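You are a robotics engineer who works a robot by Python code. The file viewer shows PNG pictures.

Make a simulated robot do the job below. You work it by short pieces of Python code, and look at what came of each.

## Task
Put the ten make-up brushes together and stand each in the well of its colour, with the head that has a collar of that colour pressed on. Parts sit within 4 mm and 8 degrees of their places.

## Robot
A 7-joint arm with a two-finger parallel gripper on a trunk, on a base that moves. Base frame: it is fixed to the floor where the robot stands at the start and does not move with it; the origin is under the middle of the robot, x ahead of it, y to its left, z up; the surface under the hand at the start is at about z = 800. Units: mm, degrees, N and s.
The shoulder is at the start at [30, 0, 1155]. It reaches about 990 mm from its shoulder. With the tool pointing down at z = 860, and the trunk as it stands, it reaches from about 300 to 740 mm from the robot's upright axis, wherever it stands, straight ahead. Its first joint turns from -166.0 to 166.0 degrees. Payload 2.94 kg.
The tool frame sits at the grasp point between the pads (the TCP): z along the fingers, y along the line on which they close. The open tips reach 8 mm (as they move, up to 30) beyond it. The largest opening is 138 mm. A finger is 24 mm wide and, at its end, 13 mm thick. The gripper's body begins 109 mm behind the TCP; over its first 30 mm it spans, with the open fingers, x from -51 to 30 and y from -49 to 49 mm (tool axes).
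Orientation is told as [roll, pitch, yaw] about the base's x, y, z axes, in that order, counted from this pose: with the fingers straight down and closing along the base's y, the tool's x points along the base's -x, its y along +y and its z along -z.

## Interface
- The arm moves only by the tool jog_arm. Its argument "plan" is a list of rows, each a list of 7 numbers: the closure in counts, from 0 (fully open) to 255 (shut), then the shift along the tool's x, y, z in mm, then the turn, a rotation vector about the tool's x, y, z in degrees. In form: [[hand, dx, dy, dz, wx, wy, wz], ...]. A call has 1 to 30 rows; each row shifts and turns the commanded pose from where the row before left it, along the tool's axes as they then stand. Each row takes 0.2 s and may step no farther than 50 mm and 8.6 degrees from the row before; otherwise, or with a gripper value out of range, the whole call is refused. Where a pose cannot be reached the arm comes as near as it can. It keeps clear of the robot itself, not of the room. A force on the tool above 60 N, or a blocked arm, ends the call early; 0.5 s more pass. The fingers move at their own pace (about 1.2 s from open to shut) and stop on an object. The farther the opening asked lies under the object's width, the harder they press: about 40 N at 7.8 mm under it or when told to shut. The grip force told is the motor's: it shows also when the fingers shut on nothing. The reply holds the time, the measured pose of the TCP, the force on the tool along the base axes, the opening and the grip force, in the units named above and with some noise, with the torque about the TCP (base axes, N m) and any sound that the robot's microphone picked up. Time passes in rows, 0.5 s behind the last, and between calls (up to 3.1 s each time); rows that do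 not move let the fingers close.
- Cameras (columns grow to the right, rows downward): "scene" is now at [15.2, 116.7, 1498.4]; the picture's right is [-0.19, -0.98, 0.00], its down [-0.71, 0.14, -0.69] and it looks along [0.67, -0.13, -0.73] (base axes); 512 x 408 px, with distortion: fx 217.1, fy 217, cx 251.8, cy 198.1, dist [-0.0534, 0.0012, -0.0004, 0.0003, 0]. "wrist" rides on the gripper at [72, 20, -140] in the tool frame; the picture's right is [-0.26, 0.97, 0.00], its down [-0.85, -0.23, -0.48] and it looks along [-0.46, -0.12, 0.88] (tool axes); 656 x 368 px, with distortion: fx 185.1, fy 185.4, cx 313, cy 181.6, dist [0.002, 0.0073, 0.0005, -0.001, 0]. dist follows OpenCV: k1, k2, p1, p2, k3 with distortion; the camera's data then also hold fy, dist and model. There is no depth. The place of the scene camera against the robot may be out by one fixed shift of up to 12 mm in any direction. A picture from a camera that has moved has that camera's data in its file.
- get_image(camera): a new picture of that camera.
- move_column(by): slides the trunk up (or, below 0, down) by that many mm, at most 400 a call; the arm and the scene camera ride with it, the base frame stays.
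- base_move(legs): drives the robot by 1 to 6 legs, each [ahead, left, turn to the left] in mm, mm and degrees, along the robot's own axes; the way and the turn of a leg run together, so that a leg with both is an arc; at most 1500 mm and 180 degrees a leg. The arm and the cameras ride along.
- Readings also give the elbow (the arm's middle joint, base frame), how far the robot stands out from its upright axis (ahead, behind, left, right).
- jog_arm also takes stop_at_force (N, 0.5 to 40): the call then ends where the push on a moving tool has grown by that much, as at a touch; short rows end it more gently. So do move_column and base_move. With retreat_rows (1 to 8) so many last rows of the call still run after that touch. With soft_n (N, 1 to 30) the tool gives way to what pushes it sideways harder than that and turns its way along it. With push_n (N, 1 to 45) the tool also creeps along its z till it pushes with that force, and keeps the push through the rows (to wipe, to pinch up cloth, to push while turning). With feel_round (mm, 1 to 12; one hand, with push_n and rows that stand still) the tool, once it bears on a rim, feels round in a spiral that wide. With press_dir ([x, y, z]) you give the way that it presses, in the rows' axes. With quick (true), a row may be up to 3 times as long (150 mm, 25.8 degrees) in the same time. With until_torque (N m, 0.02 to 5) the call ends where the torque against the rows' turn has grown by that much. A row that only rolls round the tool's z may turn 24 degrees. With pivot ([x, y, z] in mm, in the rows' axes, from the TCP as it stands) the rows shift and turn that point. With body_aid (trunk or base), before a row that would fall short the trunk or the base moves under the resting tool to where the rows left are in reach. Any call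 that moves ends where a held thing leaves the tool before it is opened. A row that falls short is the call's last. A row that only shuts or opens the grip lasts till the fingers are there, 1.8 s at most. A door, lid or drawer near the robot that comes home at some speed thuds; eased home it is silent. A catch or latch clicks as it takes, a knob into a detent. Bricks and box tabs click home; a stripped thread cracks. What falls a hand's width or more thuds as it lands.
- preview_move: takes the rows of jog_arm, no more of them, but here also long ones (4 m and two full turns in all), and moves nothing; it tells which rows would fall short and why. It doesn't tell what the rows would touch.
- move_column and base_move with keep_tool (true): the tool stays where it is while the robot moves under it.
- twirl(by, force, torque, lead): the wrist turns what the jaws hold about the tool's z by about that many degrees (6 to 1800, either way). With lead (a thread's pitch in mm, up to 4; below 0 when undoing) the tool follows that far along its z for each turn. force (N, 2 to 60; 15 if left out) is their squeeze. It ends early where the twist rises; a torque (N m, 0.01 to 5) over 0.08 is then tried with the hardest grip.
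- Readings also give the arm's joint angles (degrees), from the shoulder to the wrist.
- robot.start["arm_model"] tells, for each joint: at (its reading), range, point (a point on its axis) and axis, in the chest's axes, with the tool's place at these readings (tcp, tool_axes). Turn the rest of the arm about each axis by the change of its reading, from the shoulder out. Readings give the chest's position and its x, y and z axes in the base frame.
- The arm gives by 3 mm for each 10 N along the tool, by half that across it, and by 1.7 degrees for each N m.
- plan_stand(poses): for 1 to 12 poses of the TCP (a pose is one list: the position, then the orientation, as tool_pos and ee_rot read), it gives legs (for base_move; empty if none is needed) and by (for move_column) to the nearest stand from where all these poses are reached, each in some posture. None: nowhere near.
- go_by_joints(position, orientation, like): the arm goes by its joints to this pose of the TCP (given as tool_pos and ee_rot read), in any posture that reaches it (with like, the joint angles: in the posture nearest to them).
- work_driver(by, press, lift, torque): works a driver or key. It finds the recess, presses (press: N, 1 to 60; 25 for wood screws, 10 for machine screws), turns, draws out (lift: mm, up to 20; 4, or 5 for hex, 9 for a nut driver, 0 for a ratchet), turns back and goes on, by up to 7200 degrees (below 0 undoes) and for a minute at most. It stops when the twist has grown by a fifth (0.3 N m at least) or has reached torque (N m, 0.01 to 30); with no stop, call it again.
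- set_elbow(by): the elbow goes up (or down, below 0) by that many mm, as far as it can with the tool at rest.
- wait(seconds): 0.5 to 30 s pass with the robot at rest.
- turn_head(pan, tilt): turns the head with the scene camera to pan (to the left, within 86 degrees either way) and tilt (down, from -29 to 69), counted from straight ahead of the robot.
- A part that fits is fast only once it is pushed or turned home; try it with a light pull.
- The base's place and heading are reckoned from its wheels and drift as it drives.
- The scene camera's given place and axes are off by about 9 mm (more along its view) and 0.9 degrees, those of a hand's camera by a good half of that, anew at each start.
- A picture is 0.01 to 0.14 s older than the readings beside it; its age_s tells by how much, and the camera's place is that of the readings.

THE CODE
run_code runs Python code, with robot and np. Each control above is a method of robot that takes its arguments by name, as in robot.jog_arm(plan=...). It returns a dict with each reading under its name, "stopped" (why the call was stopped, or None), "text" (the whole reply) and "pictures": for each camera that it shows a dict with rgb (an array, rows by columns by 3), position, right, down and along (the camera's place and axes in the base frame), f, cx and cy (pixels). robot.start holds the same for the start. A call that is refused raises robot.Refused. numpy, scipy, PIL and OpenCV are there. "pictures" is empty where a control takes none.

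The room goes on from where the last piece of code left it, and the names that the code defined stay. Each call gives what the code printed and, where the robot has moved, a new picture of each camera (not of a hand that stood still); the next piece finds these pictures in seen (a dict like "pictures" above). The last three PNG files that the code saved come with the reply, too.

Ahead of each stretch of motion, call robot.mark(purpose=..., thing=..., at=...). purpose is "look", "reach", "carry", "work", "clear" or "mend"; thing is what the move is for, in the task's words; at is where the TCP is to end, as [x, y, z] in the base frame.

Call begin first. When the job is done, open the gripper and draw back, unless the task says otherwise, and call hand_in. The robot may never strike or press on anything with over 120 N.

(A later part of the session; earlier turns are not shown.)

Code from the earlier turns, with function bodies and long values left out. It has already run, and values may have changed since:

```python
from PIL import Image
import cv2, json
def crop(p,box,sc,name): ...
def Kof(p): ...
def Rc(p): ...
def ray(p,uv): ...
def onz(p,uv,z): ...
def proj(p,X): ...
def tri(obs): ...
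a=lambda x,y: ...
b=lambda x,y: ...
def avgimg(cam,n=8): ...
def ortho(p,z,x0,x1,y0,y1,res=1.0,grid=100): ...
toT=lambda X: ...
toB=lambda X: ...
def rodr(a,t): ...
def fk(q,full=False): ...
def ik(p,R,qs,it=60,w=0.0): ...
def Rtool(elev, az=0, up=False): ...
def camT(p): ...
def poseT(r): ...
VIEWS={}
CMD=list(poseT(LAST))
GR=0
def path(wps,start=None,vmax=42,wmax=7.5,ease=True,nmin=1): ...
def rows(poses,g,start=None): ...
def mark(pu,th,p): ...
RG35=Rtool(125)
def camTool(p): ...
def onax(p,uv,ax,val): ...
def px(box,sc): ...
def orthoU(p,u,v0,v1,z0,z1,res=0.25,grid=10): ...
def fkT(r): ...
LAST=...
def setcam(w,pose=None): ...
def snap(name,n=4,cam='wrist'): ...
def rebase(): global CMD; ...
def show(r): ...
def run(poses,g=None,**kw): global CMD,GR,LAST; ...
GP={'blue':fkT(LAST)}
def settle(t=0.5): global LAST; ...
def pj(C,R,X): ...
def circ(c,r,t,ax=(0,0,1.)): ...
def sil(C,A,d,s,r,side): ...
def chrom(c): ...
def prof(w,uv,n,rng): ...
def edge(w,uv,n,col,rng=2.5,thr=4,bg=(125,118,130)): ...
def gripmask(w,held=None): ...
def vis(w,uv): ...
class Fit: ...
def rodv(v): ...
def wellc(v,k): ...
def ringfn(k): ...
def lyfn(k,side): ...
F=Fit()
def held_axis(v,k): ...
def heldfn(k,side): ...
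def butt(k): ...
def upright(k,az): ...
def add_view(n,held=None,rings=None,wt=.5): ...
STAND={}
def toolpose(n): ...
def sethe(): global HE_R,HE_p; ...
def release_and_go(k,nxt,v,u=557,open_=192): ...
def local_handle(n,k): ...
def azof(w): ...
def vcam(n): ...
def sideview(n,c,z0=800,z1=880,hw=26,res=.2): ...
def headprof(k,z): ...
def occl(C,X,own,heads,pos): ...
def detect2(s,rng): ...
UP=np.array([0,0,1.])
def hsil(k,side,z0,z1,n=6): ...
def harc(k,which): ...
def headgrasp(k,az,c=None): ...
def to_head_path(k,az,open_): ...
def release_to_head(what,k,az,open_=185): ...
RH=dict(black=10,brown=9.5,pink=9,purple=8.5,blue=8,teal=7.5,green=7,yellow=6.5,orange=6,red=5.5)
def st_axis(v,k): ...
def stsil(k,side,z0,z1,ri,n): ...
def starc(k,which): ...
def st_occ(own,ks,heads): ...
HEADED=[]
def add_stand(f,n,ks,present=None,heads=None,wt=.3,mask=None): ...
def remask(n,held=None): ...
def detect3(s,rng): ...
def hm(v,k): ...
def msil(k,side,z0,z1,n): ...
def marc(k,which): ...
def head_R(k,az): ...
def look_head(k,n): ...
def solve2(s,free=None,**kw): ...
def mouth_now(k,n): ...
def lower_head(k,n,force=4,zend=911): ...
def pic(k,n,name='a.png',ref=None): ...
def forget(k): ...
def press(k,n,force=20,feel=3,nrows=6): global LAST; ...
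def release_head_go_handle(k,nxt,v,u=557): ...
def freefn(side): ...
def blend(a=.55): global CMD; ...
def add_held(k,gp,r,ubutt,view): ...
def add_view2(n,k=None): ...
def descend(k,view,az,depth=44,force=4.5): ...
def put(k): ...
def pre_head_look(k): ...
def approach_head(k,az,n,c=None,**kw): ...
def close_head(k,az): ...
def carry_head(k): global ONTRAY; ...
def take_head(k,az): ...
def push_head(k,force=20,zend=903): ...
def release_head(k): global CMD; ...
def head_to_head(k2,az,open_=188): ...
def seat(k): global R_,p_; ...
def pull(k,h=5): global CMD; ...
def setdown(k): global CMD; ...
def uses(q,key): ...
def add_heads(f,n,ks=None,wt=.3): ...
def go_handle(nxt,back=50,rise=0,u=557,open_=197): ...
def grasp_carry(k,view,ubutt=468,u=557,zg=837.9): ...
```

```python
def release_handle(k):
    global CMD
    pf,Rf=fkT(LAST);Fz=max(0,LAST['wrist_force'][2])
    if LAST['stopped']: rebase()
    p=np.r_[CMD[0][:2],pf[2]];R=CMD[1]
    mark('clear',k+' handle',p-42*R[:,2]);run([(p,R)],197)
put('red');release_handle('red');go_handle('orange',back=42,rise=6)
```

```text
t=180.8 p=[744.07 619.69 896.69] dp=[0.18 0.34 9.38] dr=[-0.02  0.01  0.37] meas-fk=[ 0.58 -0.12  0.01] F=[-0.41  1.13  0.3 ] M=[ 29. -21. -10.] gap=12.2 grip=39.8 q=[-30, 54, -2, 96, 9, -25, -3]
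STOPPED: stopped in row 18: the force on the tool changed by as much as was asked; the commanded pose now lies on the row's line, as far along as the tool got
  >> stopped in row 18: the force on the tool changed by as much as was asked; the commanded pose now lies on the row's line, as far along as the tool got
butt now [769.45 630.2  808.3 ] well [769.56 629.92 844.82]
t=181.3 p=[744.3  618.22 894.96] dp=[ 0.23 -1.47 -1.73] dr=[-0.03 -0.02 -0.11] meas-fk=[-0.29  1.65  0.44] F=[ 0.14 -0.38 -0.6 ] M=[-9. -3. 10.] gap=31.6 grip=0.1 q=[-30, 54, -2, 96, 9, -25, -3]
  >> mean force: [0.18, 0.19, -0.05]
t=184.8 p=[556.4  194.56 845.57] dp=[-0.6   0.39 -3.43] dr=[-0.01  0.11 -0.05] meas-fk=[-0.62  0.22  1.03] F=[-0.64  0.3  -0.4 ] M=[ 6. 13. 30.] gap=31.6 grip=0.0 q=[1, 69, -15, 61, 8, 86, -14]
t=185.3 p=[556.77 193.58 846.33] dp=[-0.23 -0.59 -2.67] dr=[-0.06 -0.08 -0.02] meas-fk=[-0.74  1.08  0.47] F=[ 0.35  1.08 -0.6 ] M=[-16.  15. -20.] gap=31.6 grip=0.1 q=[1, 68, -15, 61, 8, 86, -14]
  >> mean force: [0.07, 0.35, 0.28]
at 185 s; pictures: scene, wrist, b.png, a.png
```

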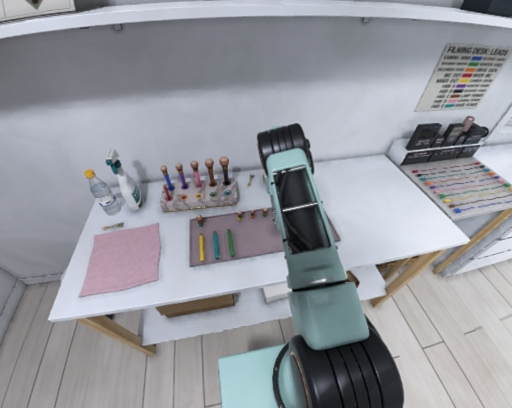

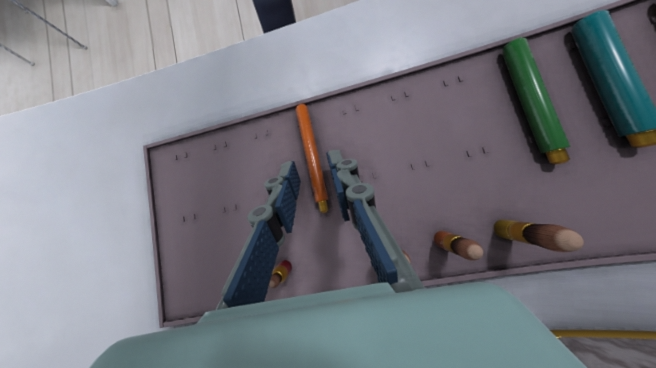

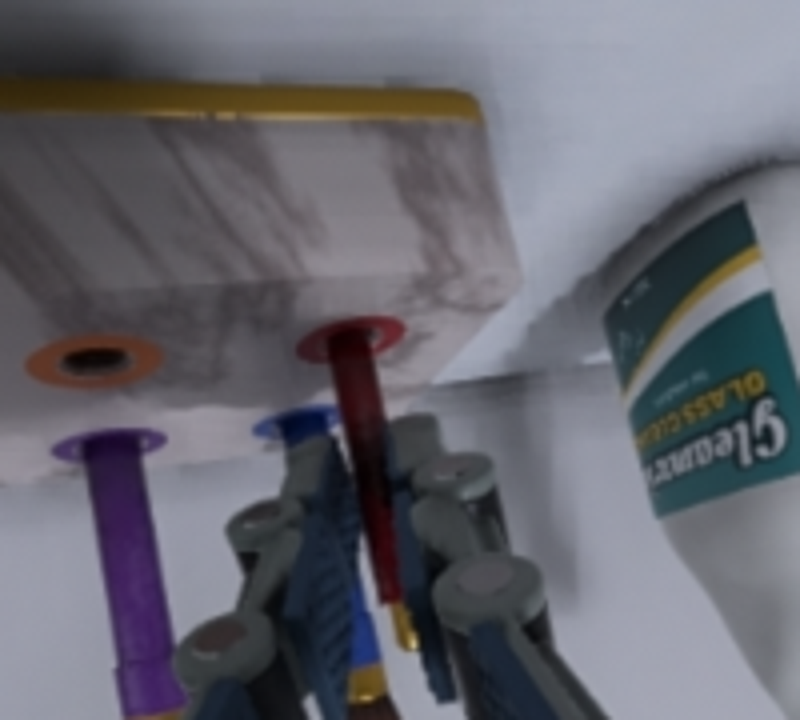

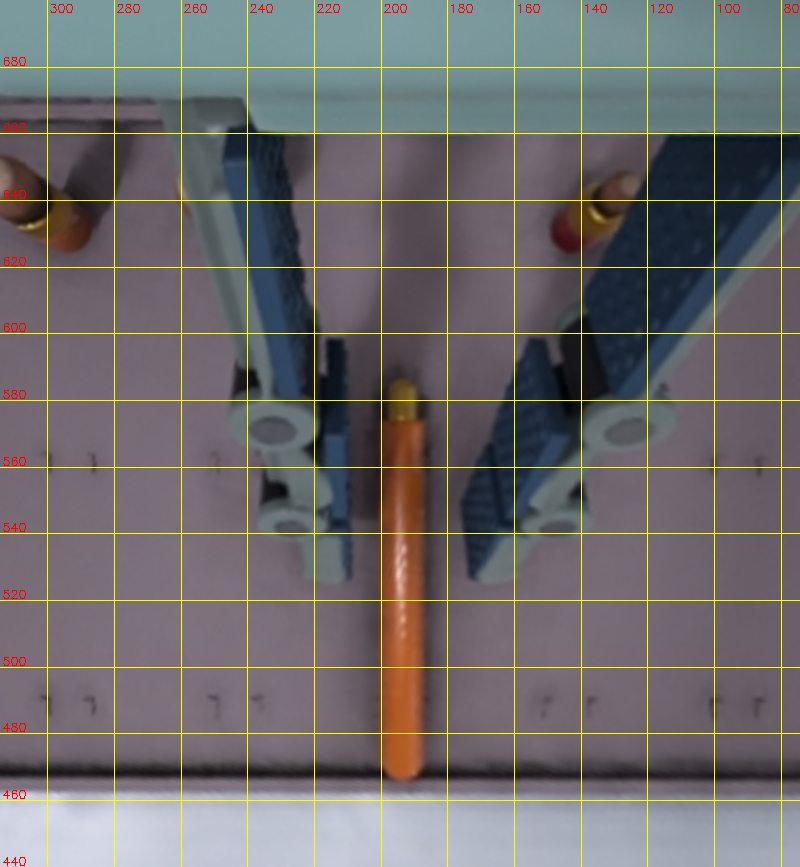

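```python
grasp_carry('orange','Porange',ubutt=467,zg=837.6)
```

```text
lying orange [193.85  -0.26   6.04] {'Porange': (36, 0.09)}
t=186.2 p=[556.35 194.35 838.33] dp=[-0.65  0.72  0.73] dr=[ 0.03  0.01 -0.04] meas-fk=[ 0.84  0.94 -1.43] F=[0.2  0.92 0.2 ] M=[-48.  15.  30.] gap=31.6 grip=0.1 q=[1, 69, -15, 61, 8, 86, -14]
t=187.0 p=[556.35 194.35 838.33] dp=[-0.65  0.72  0.73] dr=[ 0.03  0.01 -0.04] meas-fk=[ 0.84  0.94 -1.53] F=[ 0.   0.  -0.1] M=[-32.  -1. -10.] gap=12.7 grip=40.1 q=[1, 69, -15, 61, 8, 86, -14]
  >> mean force: [0.19, 0.13, -0.08]
t=190.5 p=[740.4  558.17 947.55] dp=[-0.92 -1.43  1.38] dr=[-0.14  0.16  0.05] meas-fk=[0.05 0.16 0.45] F=[-0.03 -0.22  0.3 ] M=[21. 29. 10.] gap=12.7 grip=39.5 q=[-24, 45, 0, 104, 10, -24, -6]
t=191.0 p=[739.92 557.91 946.83] dp=[-1.4  -1.69  0.66] dr=[-0.14  0.36 -0.02] meas-fk=[ 0.79 -0.02  1.47] F=[-0.03 -0.22  0.9 ] M=[-32.  -1.  30.] gap=12.7 grip=39.2 q=[-24, 45, 0, 104, 10, -24, -6]
  >> mean force: [0.01, 0.03, -0.29]
(264, 0.17) (32, 0.14) [ 0.75  0.12  0.71 -0.03 -0.05  0.03] [-0.05  0.09  0.03 -0.    6.03]
butt [765.08 565.92 858.03] dir [ 0.29  0.25 57.3 ] well [766.2  567.92 844.82]
at 191 s; pictures: scene, wrist, a.png
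```

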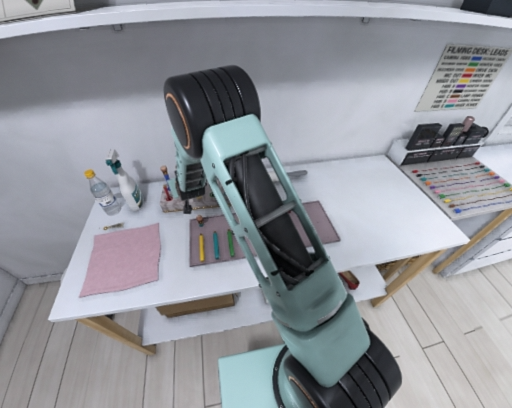

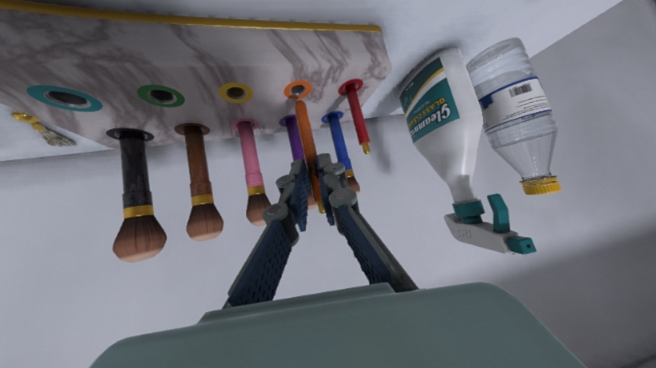

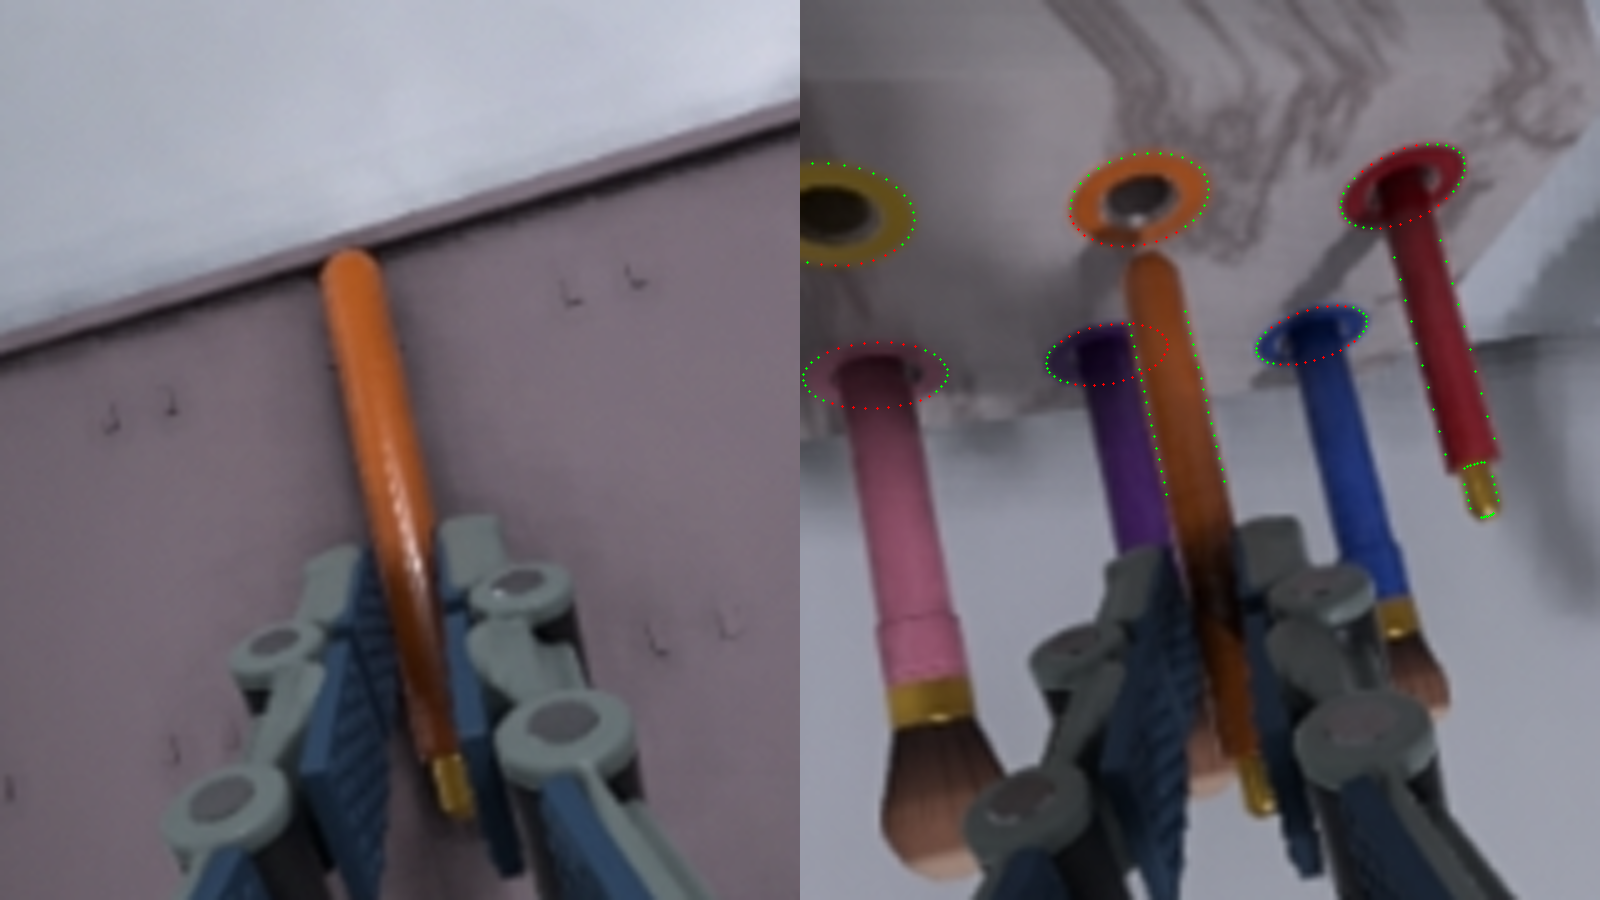

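```python
def put(k):
    r=descend(k,'H'+k,azof(wellc(F.v,k)))
    p,R=fkT(r);B,d=butt(k);zb=(p+R@B)[2]
    snap('I'+k,3);crop(VIEWS['I'+k],(220,50,420,230),4,'b.png')
    assert zb<809.5,'NOT DOWN'
    add_view2('I'+k,k);F.solve(free=['e_I'+k]+['s_'+j for j in STAND if j not in HEADED],rngs=(2.5,1.5))
    STAND[k]=(wellc(F.v,k)-[0,0,39],UP,120,RH[k]);F.par('s_'+k,[0,0,0,0,RH[k]-.1,RH[k]-2.4],[.7,.7,1.2,1.2,.4,.4])
put('orange');release_handle('orange');go_handle('yellow',back=42,rise=6)
```

```text
t=195.2 p=[741.83 561.12 895.41] dp=[1.02 1.55 7.53] dr=[ 0.17 -0.35  0.03] meas-fk=[ 1.12 -0.29  0.89] F=[0.55 0.84 1.  ] M=[-34. -23.  40.] gap=12.7 grip=38.8 q=[-23, 52, 1, 102, 9, -29, -5]
STOPPED: stopped in row 19: the force on the tool changed by as much as was asked; the commanded pose now lies on the row's line, as far along as the tool got
  >> stopped in row 19: the force on the tool changed by as much as was asked; the commanded pose now lies on the row's line, as far along as the tool got
butt now [767.24 569.67 806.25] well [766.2  567.92 844.82]
t=195.8 p=[742.87 560.13 895.27] dp=[ 1.04 -0.98 -0.14] dr=[ 0.03 -0.1  -0.11] meas-fk=[-1.22  0.75 -0.87] F=[-0.15 -0.16 -0.1 ] M=[ -6. -13. -20.] gap=31.4 grip=0.1 q=[-23, 52, 1, 102, 9, -30, -5]
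  >> mean force: [0.22, 0.33, -0.14]
t=199.0 p=[556.21 505.1  849.78] dp=[-0.79 -0.54  0.78] dr=[-0.33  0.3  -0.01] meas-fk=[1.61 1.08 0.82] F=[-0.14  0.38  0.  ] M=[  1. -32.  20.] gap=31.4 grip=0.0 q=[-26, 74, -18, 50, 25, 94, 9]
t=199.5 p=[556.69 504.89 850.  ] dp=[-0.31 -0.75  1.  ] dr=[-0.25  0.09 -0.05] meas-fk=[1.32 1.35 1.1 ] F=[ 0.02 -0.63 -0.1 ] M=[15. 48. 30.] gap=31.4 grip=0.4 q=[-26, 74, -18, 50, 25, 94, 9]
  >> mean force: [-0.23, -0.12, 0.1]
at 200 s; pictures: scene, wrist, b.png, a.png
```

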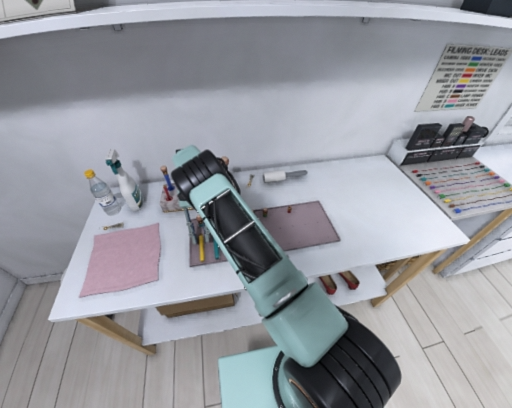

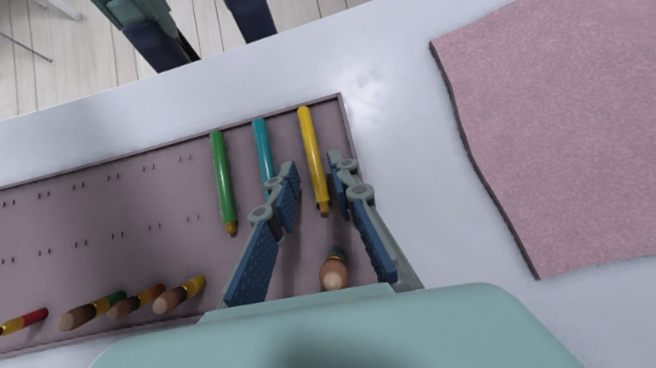

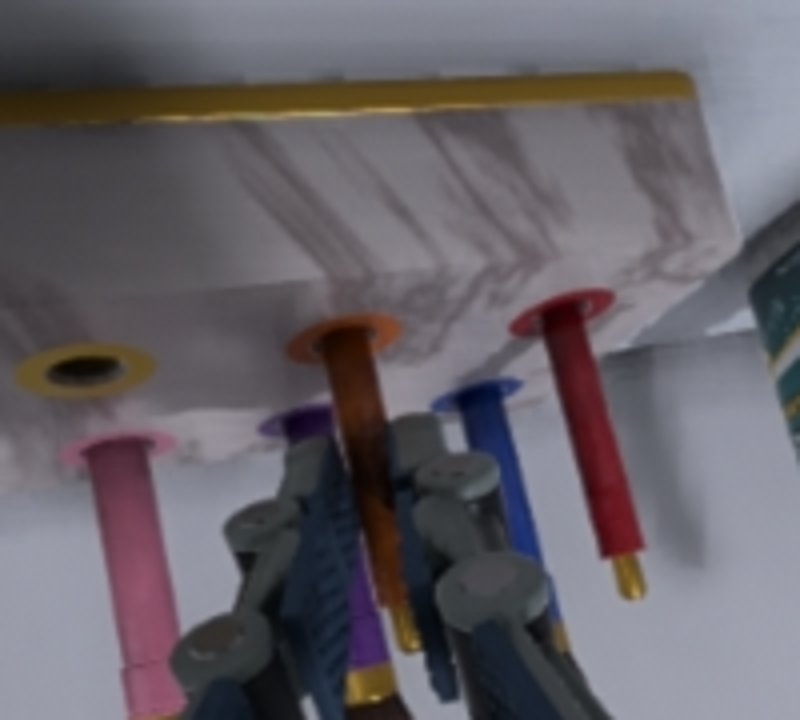

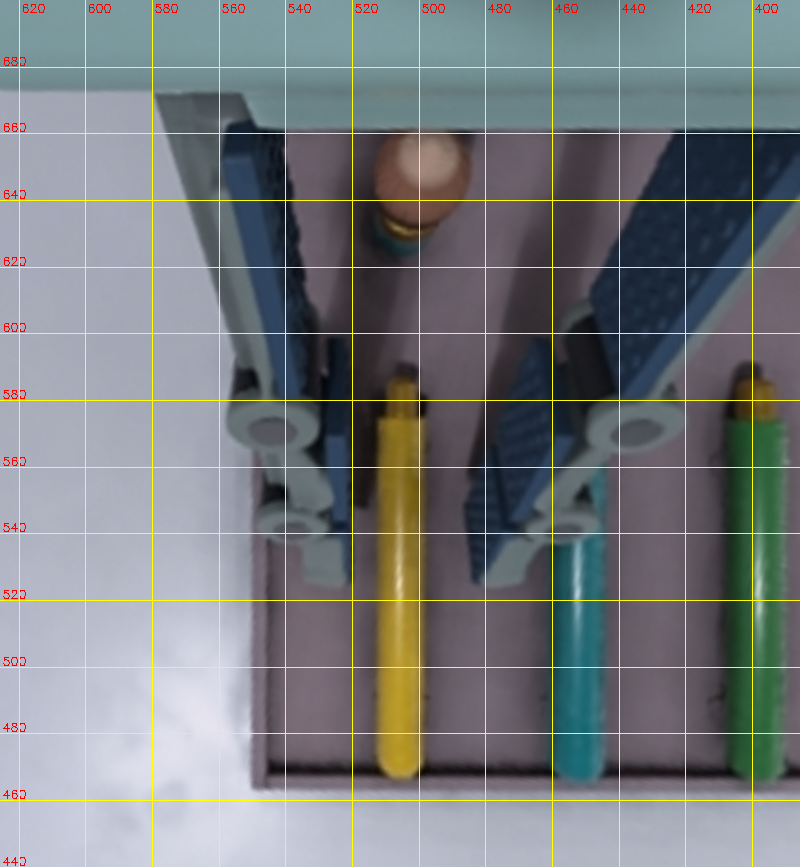

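```python
def grasp_carry(k,view,ubutt=467.5,u=557,zg=837.8,zq=975):
    blend();Rg=RG35
    h=local_handle(view,k);v=h[0]+.8*h[1]
    assert abs(v-fkT(LAST)[0][1])<5
    run(path([(np.array([u,v,zg]),Rg)],vmax=5,nmin=3),GR)
    run([tuple(CMD)],255)
    GP[k]=fkT(LAST);gap=LAST['finger_gap'];snap('G'+k,2)
    assert abs(gap-2*RH[k]-.7)<2
    add_held(k,GP[k],RH[k],ubutt,'H'+k)
    w=wellc(F.v,k);az=azof(w);Rp=upright(k,az);B,_=butt(k);tp=w+[0,0,12]-Rp@B
    blend();p=CMD[0];mark('carry',k+' handle',tp-[0,0,51])
    fw=np.array([np.cos(np.radians(az)),np.sin(np.radians(az)),0]);q=tp-52*fw;q[2]=zq
    wps=[(p+[0,0,42],Rg),(np.r_[p[:2]+.3*(q[:2]-p[:2]),zq-14.],Rtool(95,az*.3)),(q,Rtool(46,az*.95)),(tp+[0,0,12]-3*fw,Rp),(tp,Rp)]
    run(path(wps),255);settle()
    snap('H'+k);add_view2('H'+k,k)
    F.solve(free=['e_H'+k,'g_'+k]+['s_'+j for j in STAND if j not in HEADED],rngs=(3,2,1.5));print(F.rms['H'+k],F.rms['T:H'+k],F.v['e_H'+k],F.v['g_'+k])
    p,R=toolpose('H'+k);B,d=butt(k);print('butt',p+R@B,'dir',R@d*57.3,'well',w)
    a_=F.draw('H'+k,(230,50,390,230),5);b_=cv2.resize(VIEWS['G'+k]['rgb'][50:230,230:390],None,fx=5,fy=5,interpolation=cv2.INTER_CUBIC)
    Image.fromarray(np.hstack([b_,a_])).save('a.png')
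grasp_carry('yellow','Pyellow',zq=986)
```

```text
lying yellow [505.7   -0.28   6.51] {'Pyellow': (36, 0.11)}
t=200.7 p=[556.78 505.56 838.73] dp=[-0.22  0.09  0.93] dr=[-0.12  0.09 -0.04] meas-fk=[ 0.95  0.26 -0.03] F=[ 0.89 -0.11  0.5 ] M=[-3.  9.  0.] gap=31.4 grip=0.2 q=[-26, 75, -17, 49, 26, 93, 9]
t=201.7 p=[556.78 505.56 838.73] dp=[-0.22  0.09  0.93] dr=[-0.12  0.09 -0.04] meas-fk=[ 0.92  0.36 -0.13] F=[ 0.16 -0.15  0.  ] M=[ -9. -35.   0.] gap=14.2 grip=39.6 q=[-26, 75, -17, 49, 26, 93, 9]
  >> mean force: [-0.07, 0.18, -0.13]
t=204.9 p=[738.05 499.63 946.36] dp=[0.48 0.38 0.26] dr=[ 0.14  0.16 -0.04] meas-fk=[-0.84  0.67 -0.56] F=[ 0.75  0.27 -0.6 ] M=[ 3. 22.  0.] gap=14.2 grip=39.8 q=[-11, 44, 9, 109, 13, -28, -15]
t=205.4 p=[738.4  498.78 946.3 ] dp=[ 0.82 -0.47  0.21] dr=[ 0.09  0.24 -0.08] meas-fk=[-1.24  1.07 -0.5 ] F=[-0.63 -0.02  0.1 ] M=[ 10. -28.   0.] gap=14.2 grip=39.9 q=[-11, 44, 9, 108, 13, -28, -15]
  >> mean force: [-0.16, 0.06, -0.56]
(263, 0.18) (32, 0.11) [-0.55 -0.21 -0.29  0.02  0.01  0.01] [ 0.11 -0.27 -0.05  0.01  6.43]
butt [762.69 505.82 856.64] dir [ 0.3  -0.38 57.3 ] well [762.85 505.86 844.82]
at 205 s; pictures: scene, wrist, a.png
```

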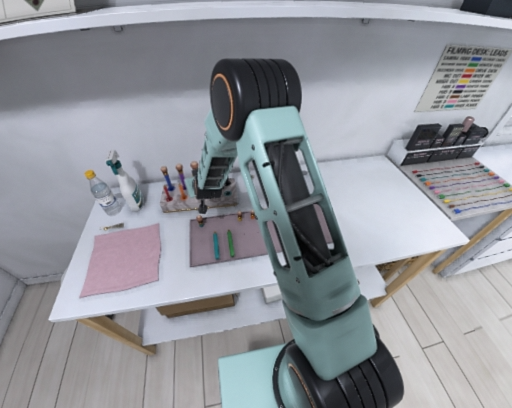

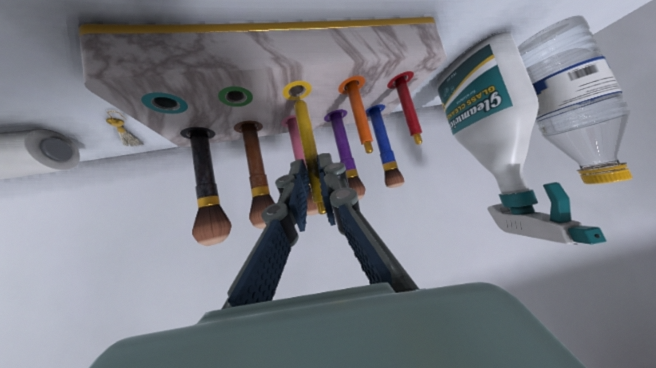

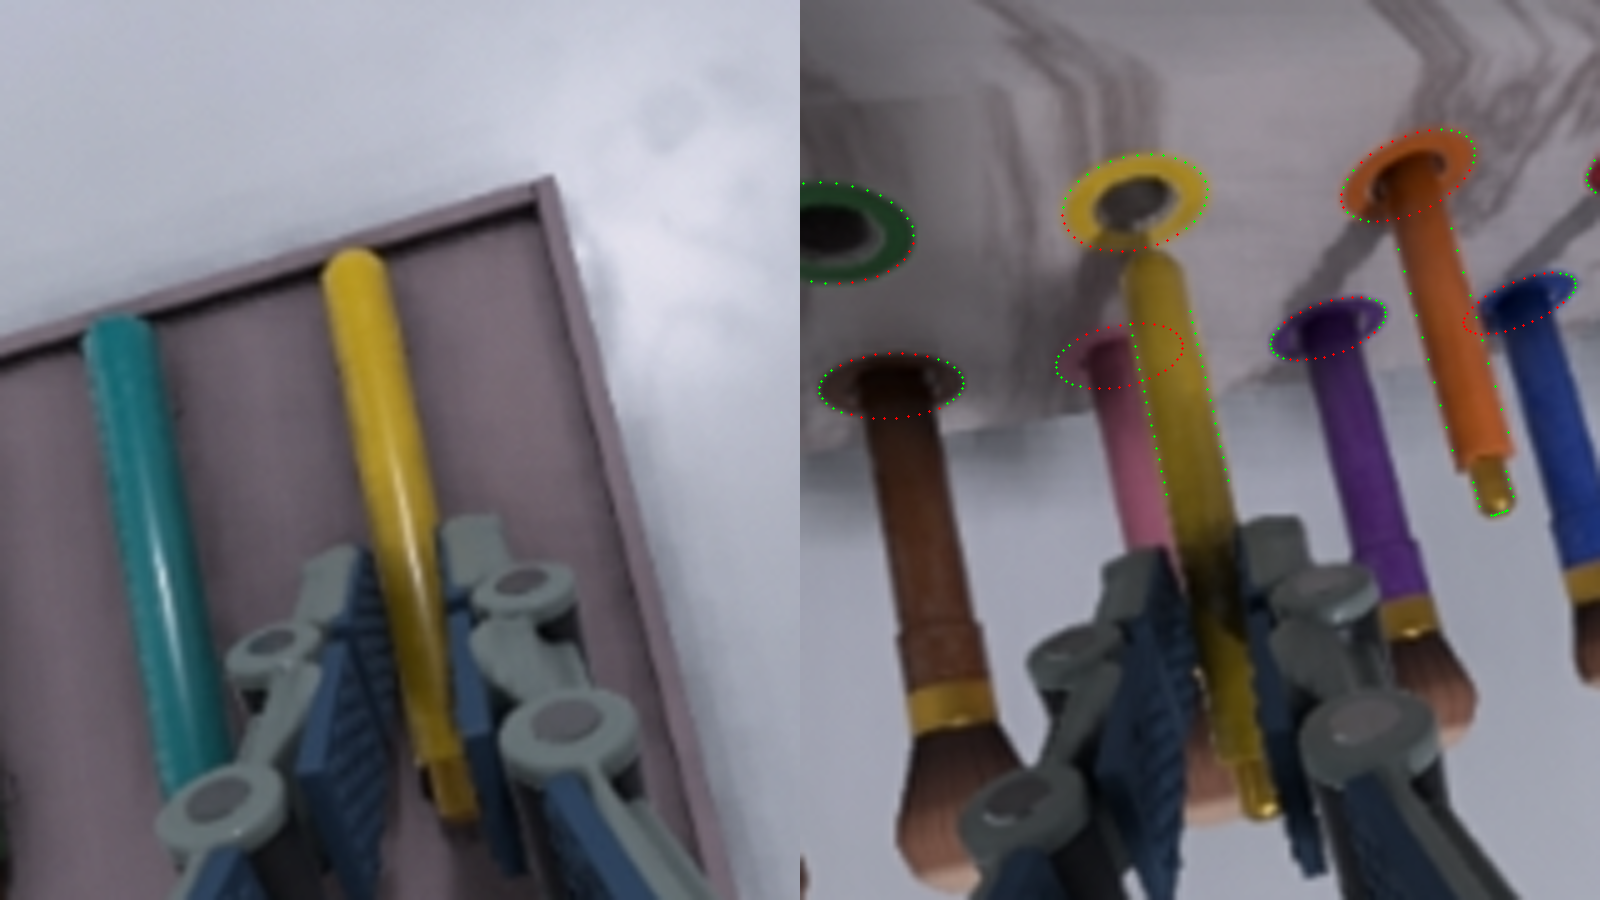

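```python
put('yellow');release_handle('yellow');go_handle('green',back=42,rise=6)
```

```text
t=209.6 p=[736.81 499.47 894.64] dp=[-1.12  0.14  4.51] dr=[ 0.32 -0.23  0.07] meas-fk=[1.   0.94 0.56] F=[0.21 0.29 0.3 ] M=[-11. -89.  20.] gap=14.2 grip=40.0 q=[-11, 51, 10, 107, 11, -34, -15]
STOPPED: stopped in row 18: the force on the tool changed by as much as was asked; the commanded pose now lies on the row's line, as far along as the tool got
  >> stopped in row 18: the force on the tool changed by as much as was asked; the commanded pose now lies on the row's line, as far along as the tool got
butt now [762.47 506.68 805.49] well [762.85 505.86 844.82]
t=210.1 p=[737.1  498.29 894.81] dp=[ 0.29 -1.17  0.17] dr=[ 0.   -0.01 -0.1 ] meas-fk=[ 0.43  2.01 -0.01] F=[ 0.35 -0.09 -0.7 ] M=[  7. -19. -30.] gap=31.5 grip=0.5 q=[-11, 51, 10, 107, 11, -34, -15]
  >> mean force: [0.38, -0.27, 0.11]
t=213.4 p=[557.17 399.95 849.52] dp=[ 0.17 -0.91  0.52] dr=[-0.06  0.32 -0.01] meas-fk=[0.96 0.27 0.68] F=[ 0.65 -0.62 -0.3 ] M=[-22.   3.  10.] gap=31.5 grip=0.2 q=[-22, 70, -24, 60, 26, 90, -4]
t=213.9 p=[557.05 399.64 849.51] dp=[ 0.05 -1.22  0.51] dr=[-0.02  0.19  0.01] meas-fk=[1.05 0.36 0.39] F=[ 0.23 -0.34 -0.2 ] M=[ 30. -53. -20.] gap=31.5 grip=0.1 q=[-22, 70, -24, 60, 26, 90, -4]
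  >> mean force: [0.02, -0.4, -0.12]
at 214 s; pictures: scene, wrist, b.png, a.png
```

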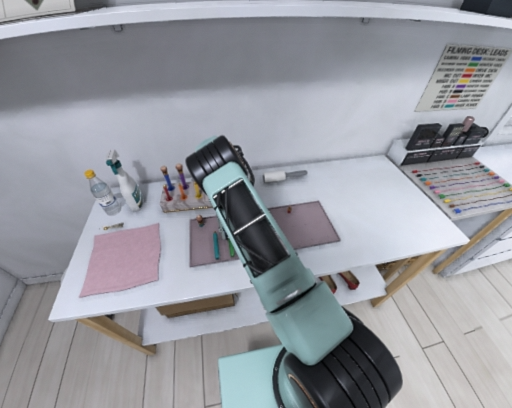

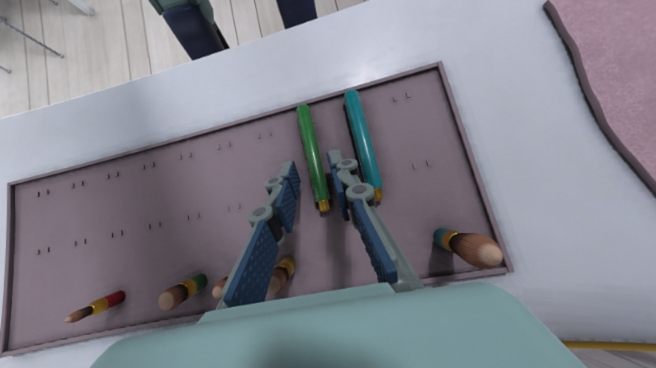

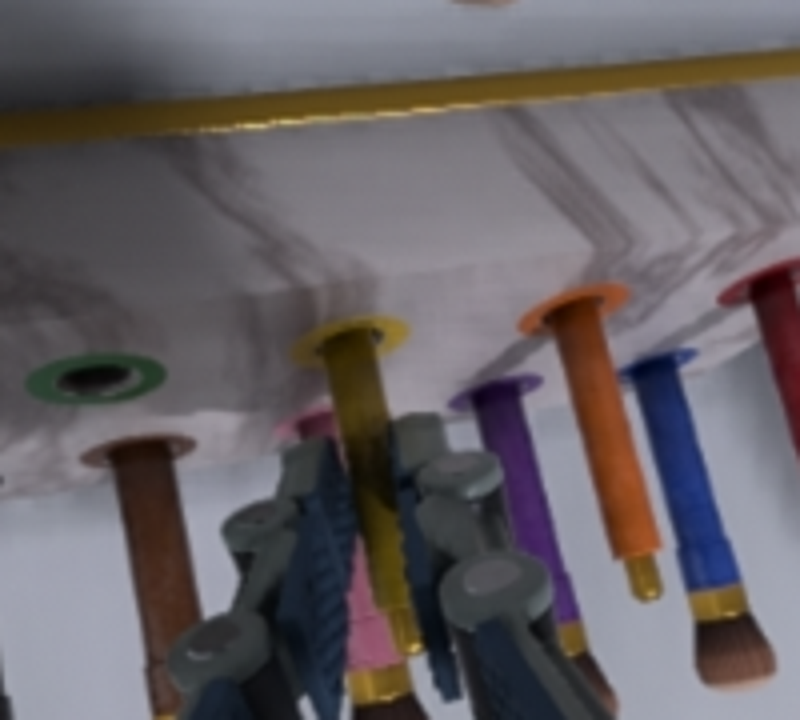

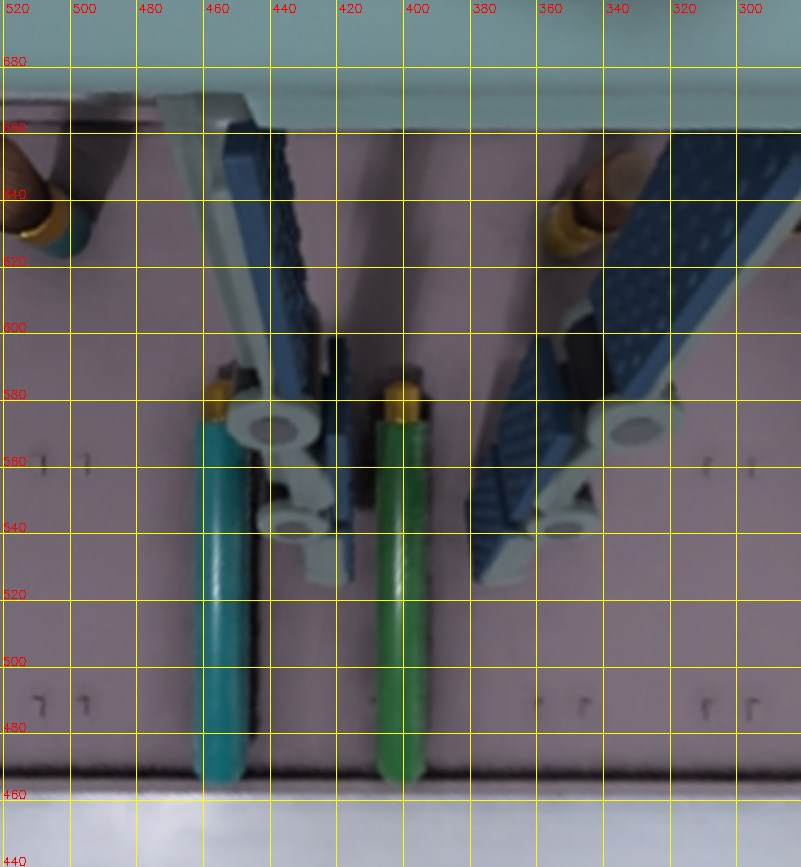

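```python
grasp_carry('green','Pgreen',ubutt=467)
```

```text
lying green [400.79  -0.33   6.94] {'Pgreen': (36, 0.15)}
t=214.9 p=[556.3  401.36 839.17] dp=[-0.7   0.84  1.37] dr=[0.01 0.15 0.05] meas-fk=[0.68 1.74 0.43] F=[-0.62 -0.33  0.2 ] M=[ 16. -15.  10.] gap=31.5 grip=0.0 q=[-22, 71, -24, 60, 26, 89, -4]
t=215.7 p=[556.42 401.41 838.55] dp=[-0.58  0.89  0.75] dr=[-0.01  0.15  0.09] meas-fk=[0.56 1.7  0.85] F=[ 0.55 -0.33  0.2 ] M=[  7. -19. -40.] gap=15.0 grip=40.1 q=[-22, 71, -24, 60, 26, 89, -4]
  >> mean force: [-0.07, 0.16, -0.19]
t=219.0 p=[733.99 438.71 945.25] dp=[-0.46 -0.51 -0.99] dr=[-0.36  0.21 -0.28] meas-fk=[ 0.02  0.81 -0.25] F=[0.09 0.35 0.  ] M=[-19.  -7.  10.] gap=15.0 grip=39.7 q=[-1, 43, 16, 112, 16, -30, -22]
t=219.5 p=[733.52 439.97 945.66] dp=[-0.93  0.75 -0.58] dr=[-0.32  0.32 -0.21] meas-fk=[ 0.58 -0.42 -0.56] F=[-0.2   0.25 -0.1 ] M=[12. 26.  0.] gap=15.0 grip=39.9 q=[-1, 43, 16, 112, 16, -30, -22]
  >> mean force: [-0.13, -0.21, -0.22]
(277, 0.17) (32, 0.32) [ 0.72 -0.49 -0.27  0.   -0.02 -0.06] [-0.1   0.15  0.04 -0.01  6.84]
butt [758.82 443.23 855.82] dir [ 0.28  0.46 57.3 ] well [759.48 443.89 844.82]
at 219 s; pictures: scene, wrist, a.png
```

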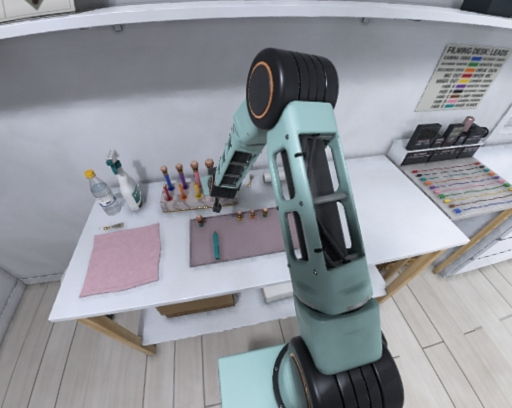

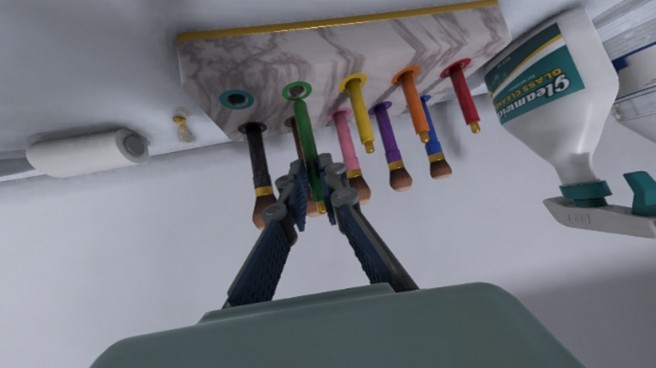

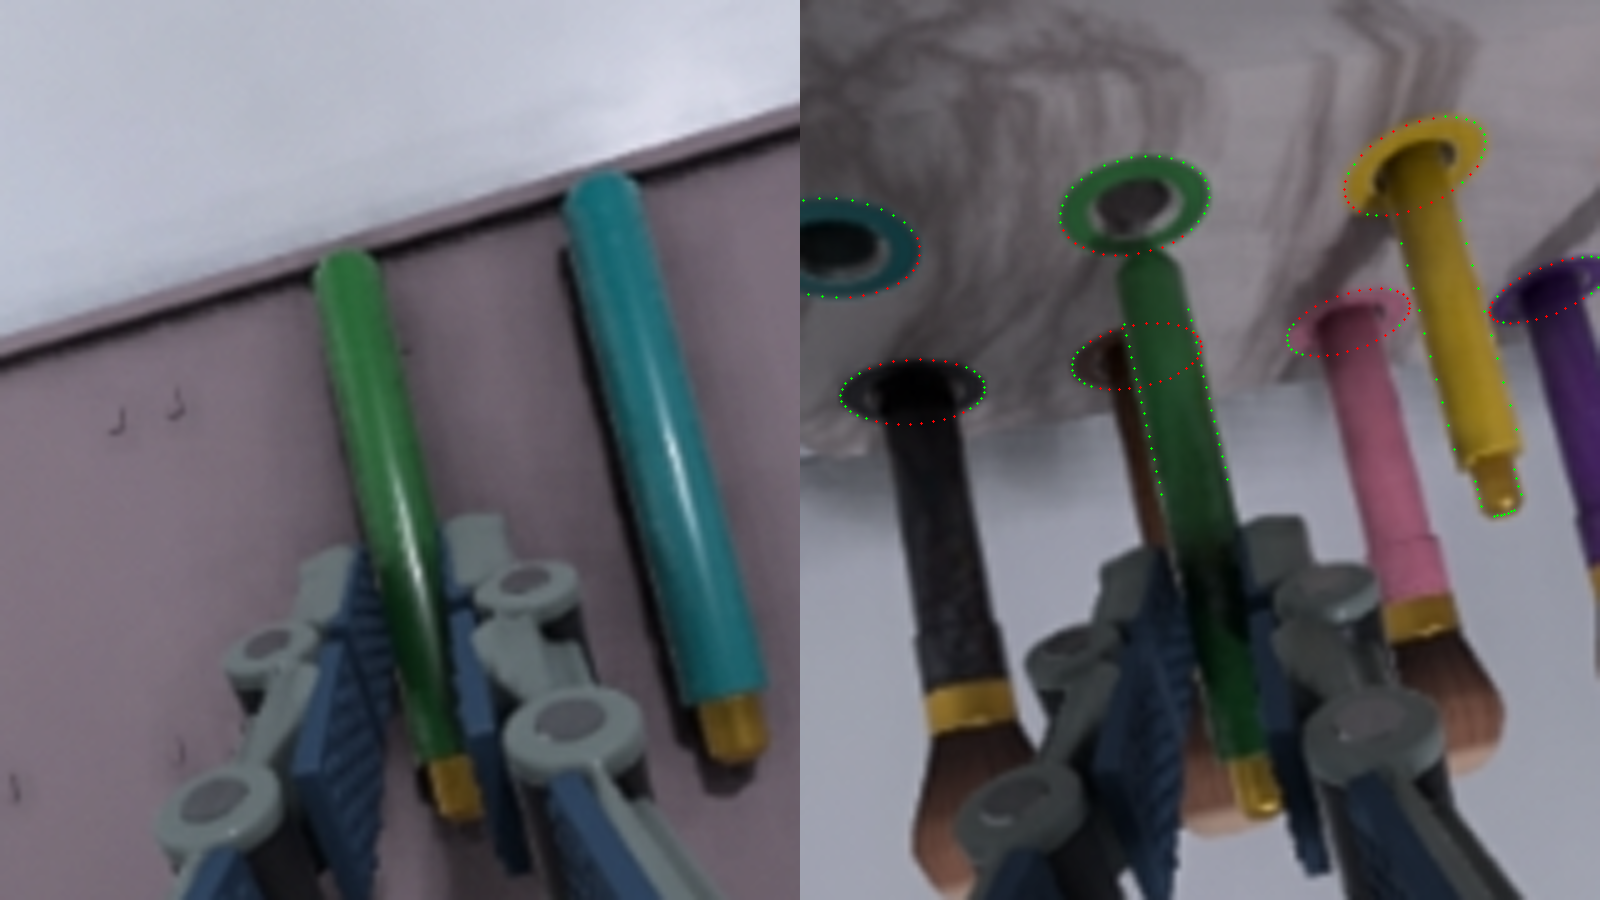

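```python
put('green');release_handle('green');go_handle('teal',back=42,rise=6)
```

```text
t=223.4 p=[734.43 439.86 895.03] dp=[0.45 0.22 5.6 ] dr=[ 0.01 -0.24  0.23] meas-fk=[ 0.89 -0.72  1.27] F=[-0.63 -0.02  0.8 ] M=[ 9.  3. 10.] gap=15.0 grip=40.0 q=[0, 50, 17, 111, 12, -36, -20]
STOPPED: stopped in row 17: the force on the tool changed by as much as was asked; the commanded pose now lies on the row's line, as far along as the tool got
  >> stopped in row 17: the force on the tool changed by as much as was asked; the commanded pose now lies on the row's line, as far along as the tool got
butt now [759.77 444.58 805.71] well [759.48 443.89 844.82]
t=224.1 p=[734.52 438.84 894.85] dp=[ 0.09 -1.03 -0.17] dr=[-0.08  0.01 -0.06] meas-fk=[0.92 0.24 1.45] F=[ 0.98 -0.07  0.1 ] M=[  6.  13. -10.] gap=31.5 grip=0.8 q=[0, 50, 17, 111, 12, -36, -20]
  >> mean force: [0.04, -0.05, -0.26]
t=227.3 p=[557.93 455.2  848.23] dp=[ 0.93  1.1  -0.77] dr=[-0.01  0.24 -0.13] meas-fk=[-0.43  0.48 -0.03] F=[ 0.27 -0.75 -0.4 ] M=[-18. -38.  10.] gap=31.5 grip=0.0 q=[-27, 73, -27, 55, 31, 93, 0]
t=227.8 p=[557.85 456.17 848.01] dp=[ 0.85  2.07 -0.99] dr=[ 0.11  0.12 -0.09] meas-fk=[-0.1  -0.29  0.49] F=[ 0.29 -0.21 -0.4 ] M=[-20.  25. -10.] gap=31.5 grip=0.0 q=[-27, 73, -27, 55, 31, 93, 0]
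  >> mean force: [0.08, 0.11, -0.01]
at 228 s; pictures: scene, wrist, b.png, a.png
```

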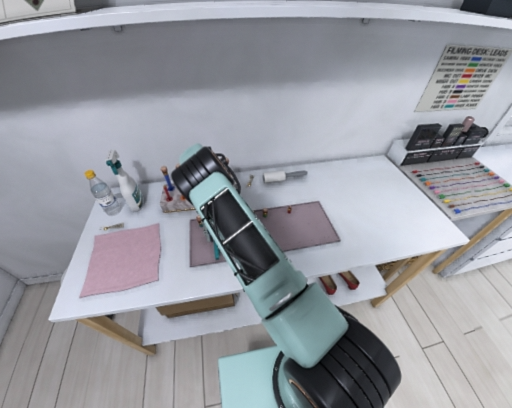

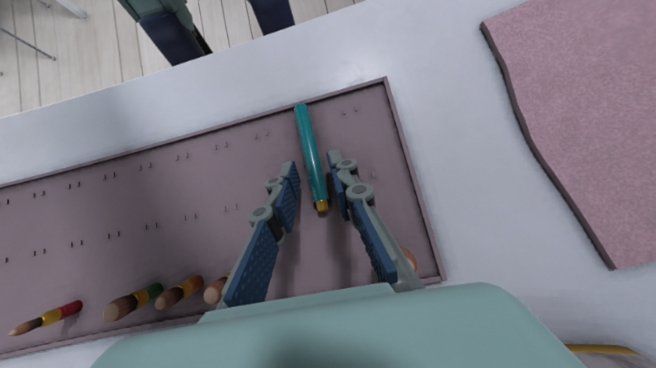

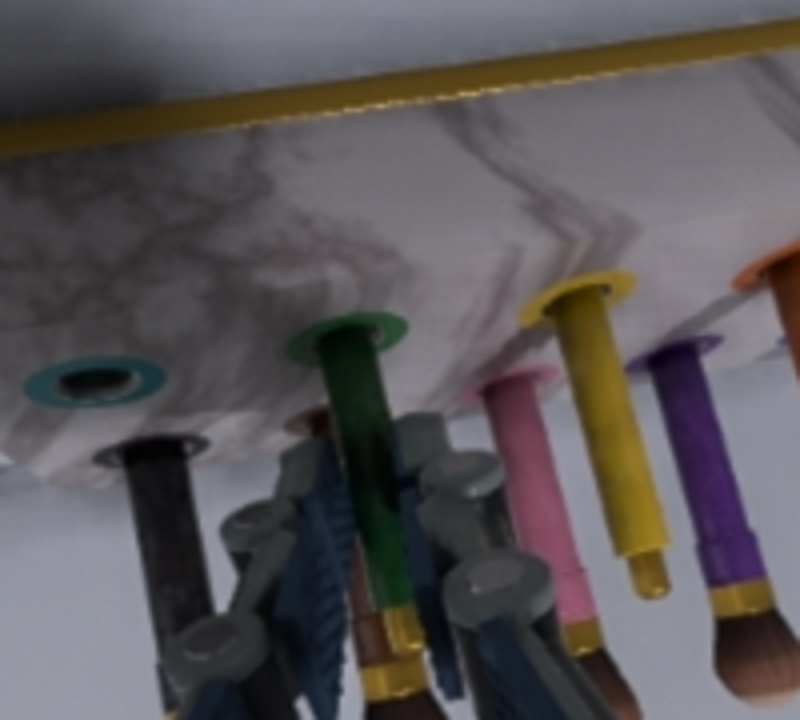

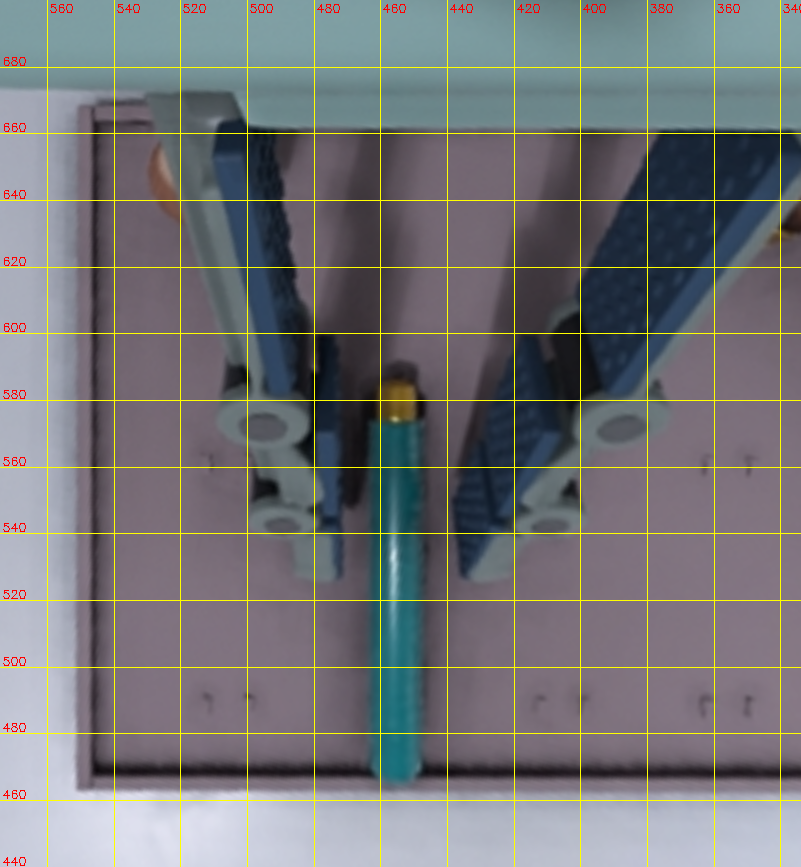

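```python
grasp_carry('teal','Pteal',ubutt=467)
```

```text
lying teal [455.69  -0.18   7.31] {'Pteal': (36, 0.17)}
t=228.7 p=[558.45 456.14 839.62] dp=[1.45 0.6  1.82] dr=[ 0.01  0.11 -0.15] meas-fk=[ 1.   -0.28  0.08] F=[-0.97 -0.24 -0.7 ] M=[-44.   5. -20.] gap=31.5 grip=0.1 q=[-26, 74, -27, 55, 31, 92, 0]
t=229.4 p=[558.08 456.83 839.53] dp=[1.08 1.28 1.73] dr=[ 0.1   0.15 -0.12] meas-fk=[ 1.32 -1.09  0.07] F=[0.63 0.02 0.  ] M=[-9. -3. 20.] gap=16.0 grip=39.5 q=[-26, 74, -27, 55, 31, 92, 0]
  >> mean force: [-0.49, -0.12, 0.02]
t=232.8 p=[731.17 379.42 949.46] dp=[0.82 0.33 1.56] dr=[-0.14 -0.19  0.08] meas-fk=[-0.69 -1.22  0.34] F=[0.09 0.03 0.  ] M=[-38.  18.  10.] gap=16.0 grip=40.0 q=[12, 43, 25, 116, 17, -33, -28]
t=233.3 p=[730.52 379.65 948.47] dp=[0.17 0.57 0.58] dr=[-0.13  0.03  0.1 ] meas-fk=[-0.27 -1.43  1.03] F=[ 0.28  0.1  -0.2 ] M=[25. 20. 10.] gap=16.0 grip=40.2 q=[12, 43, 25, 116, 17, -33, -28]
  >> mean force: [0.14, -0.07, -0.63]
(304, 0.23) (32, 0.21) [ 0.38 -1.81  0.44 -0.07 -0.04 -0.06] [-0.15  0.37  0.06 -0.01  7.19]
butt [756.69 379.69 857.83] dir [-0.04  0.57 57.3 ] well [756.12 381.93 844.82]
at 233 s; pictures: scene, wrist, a.png
```

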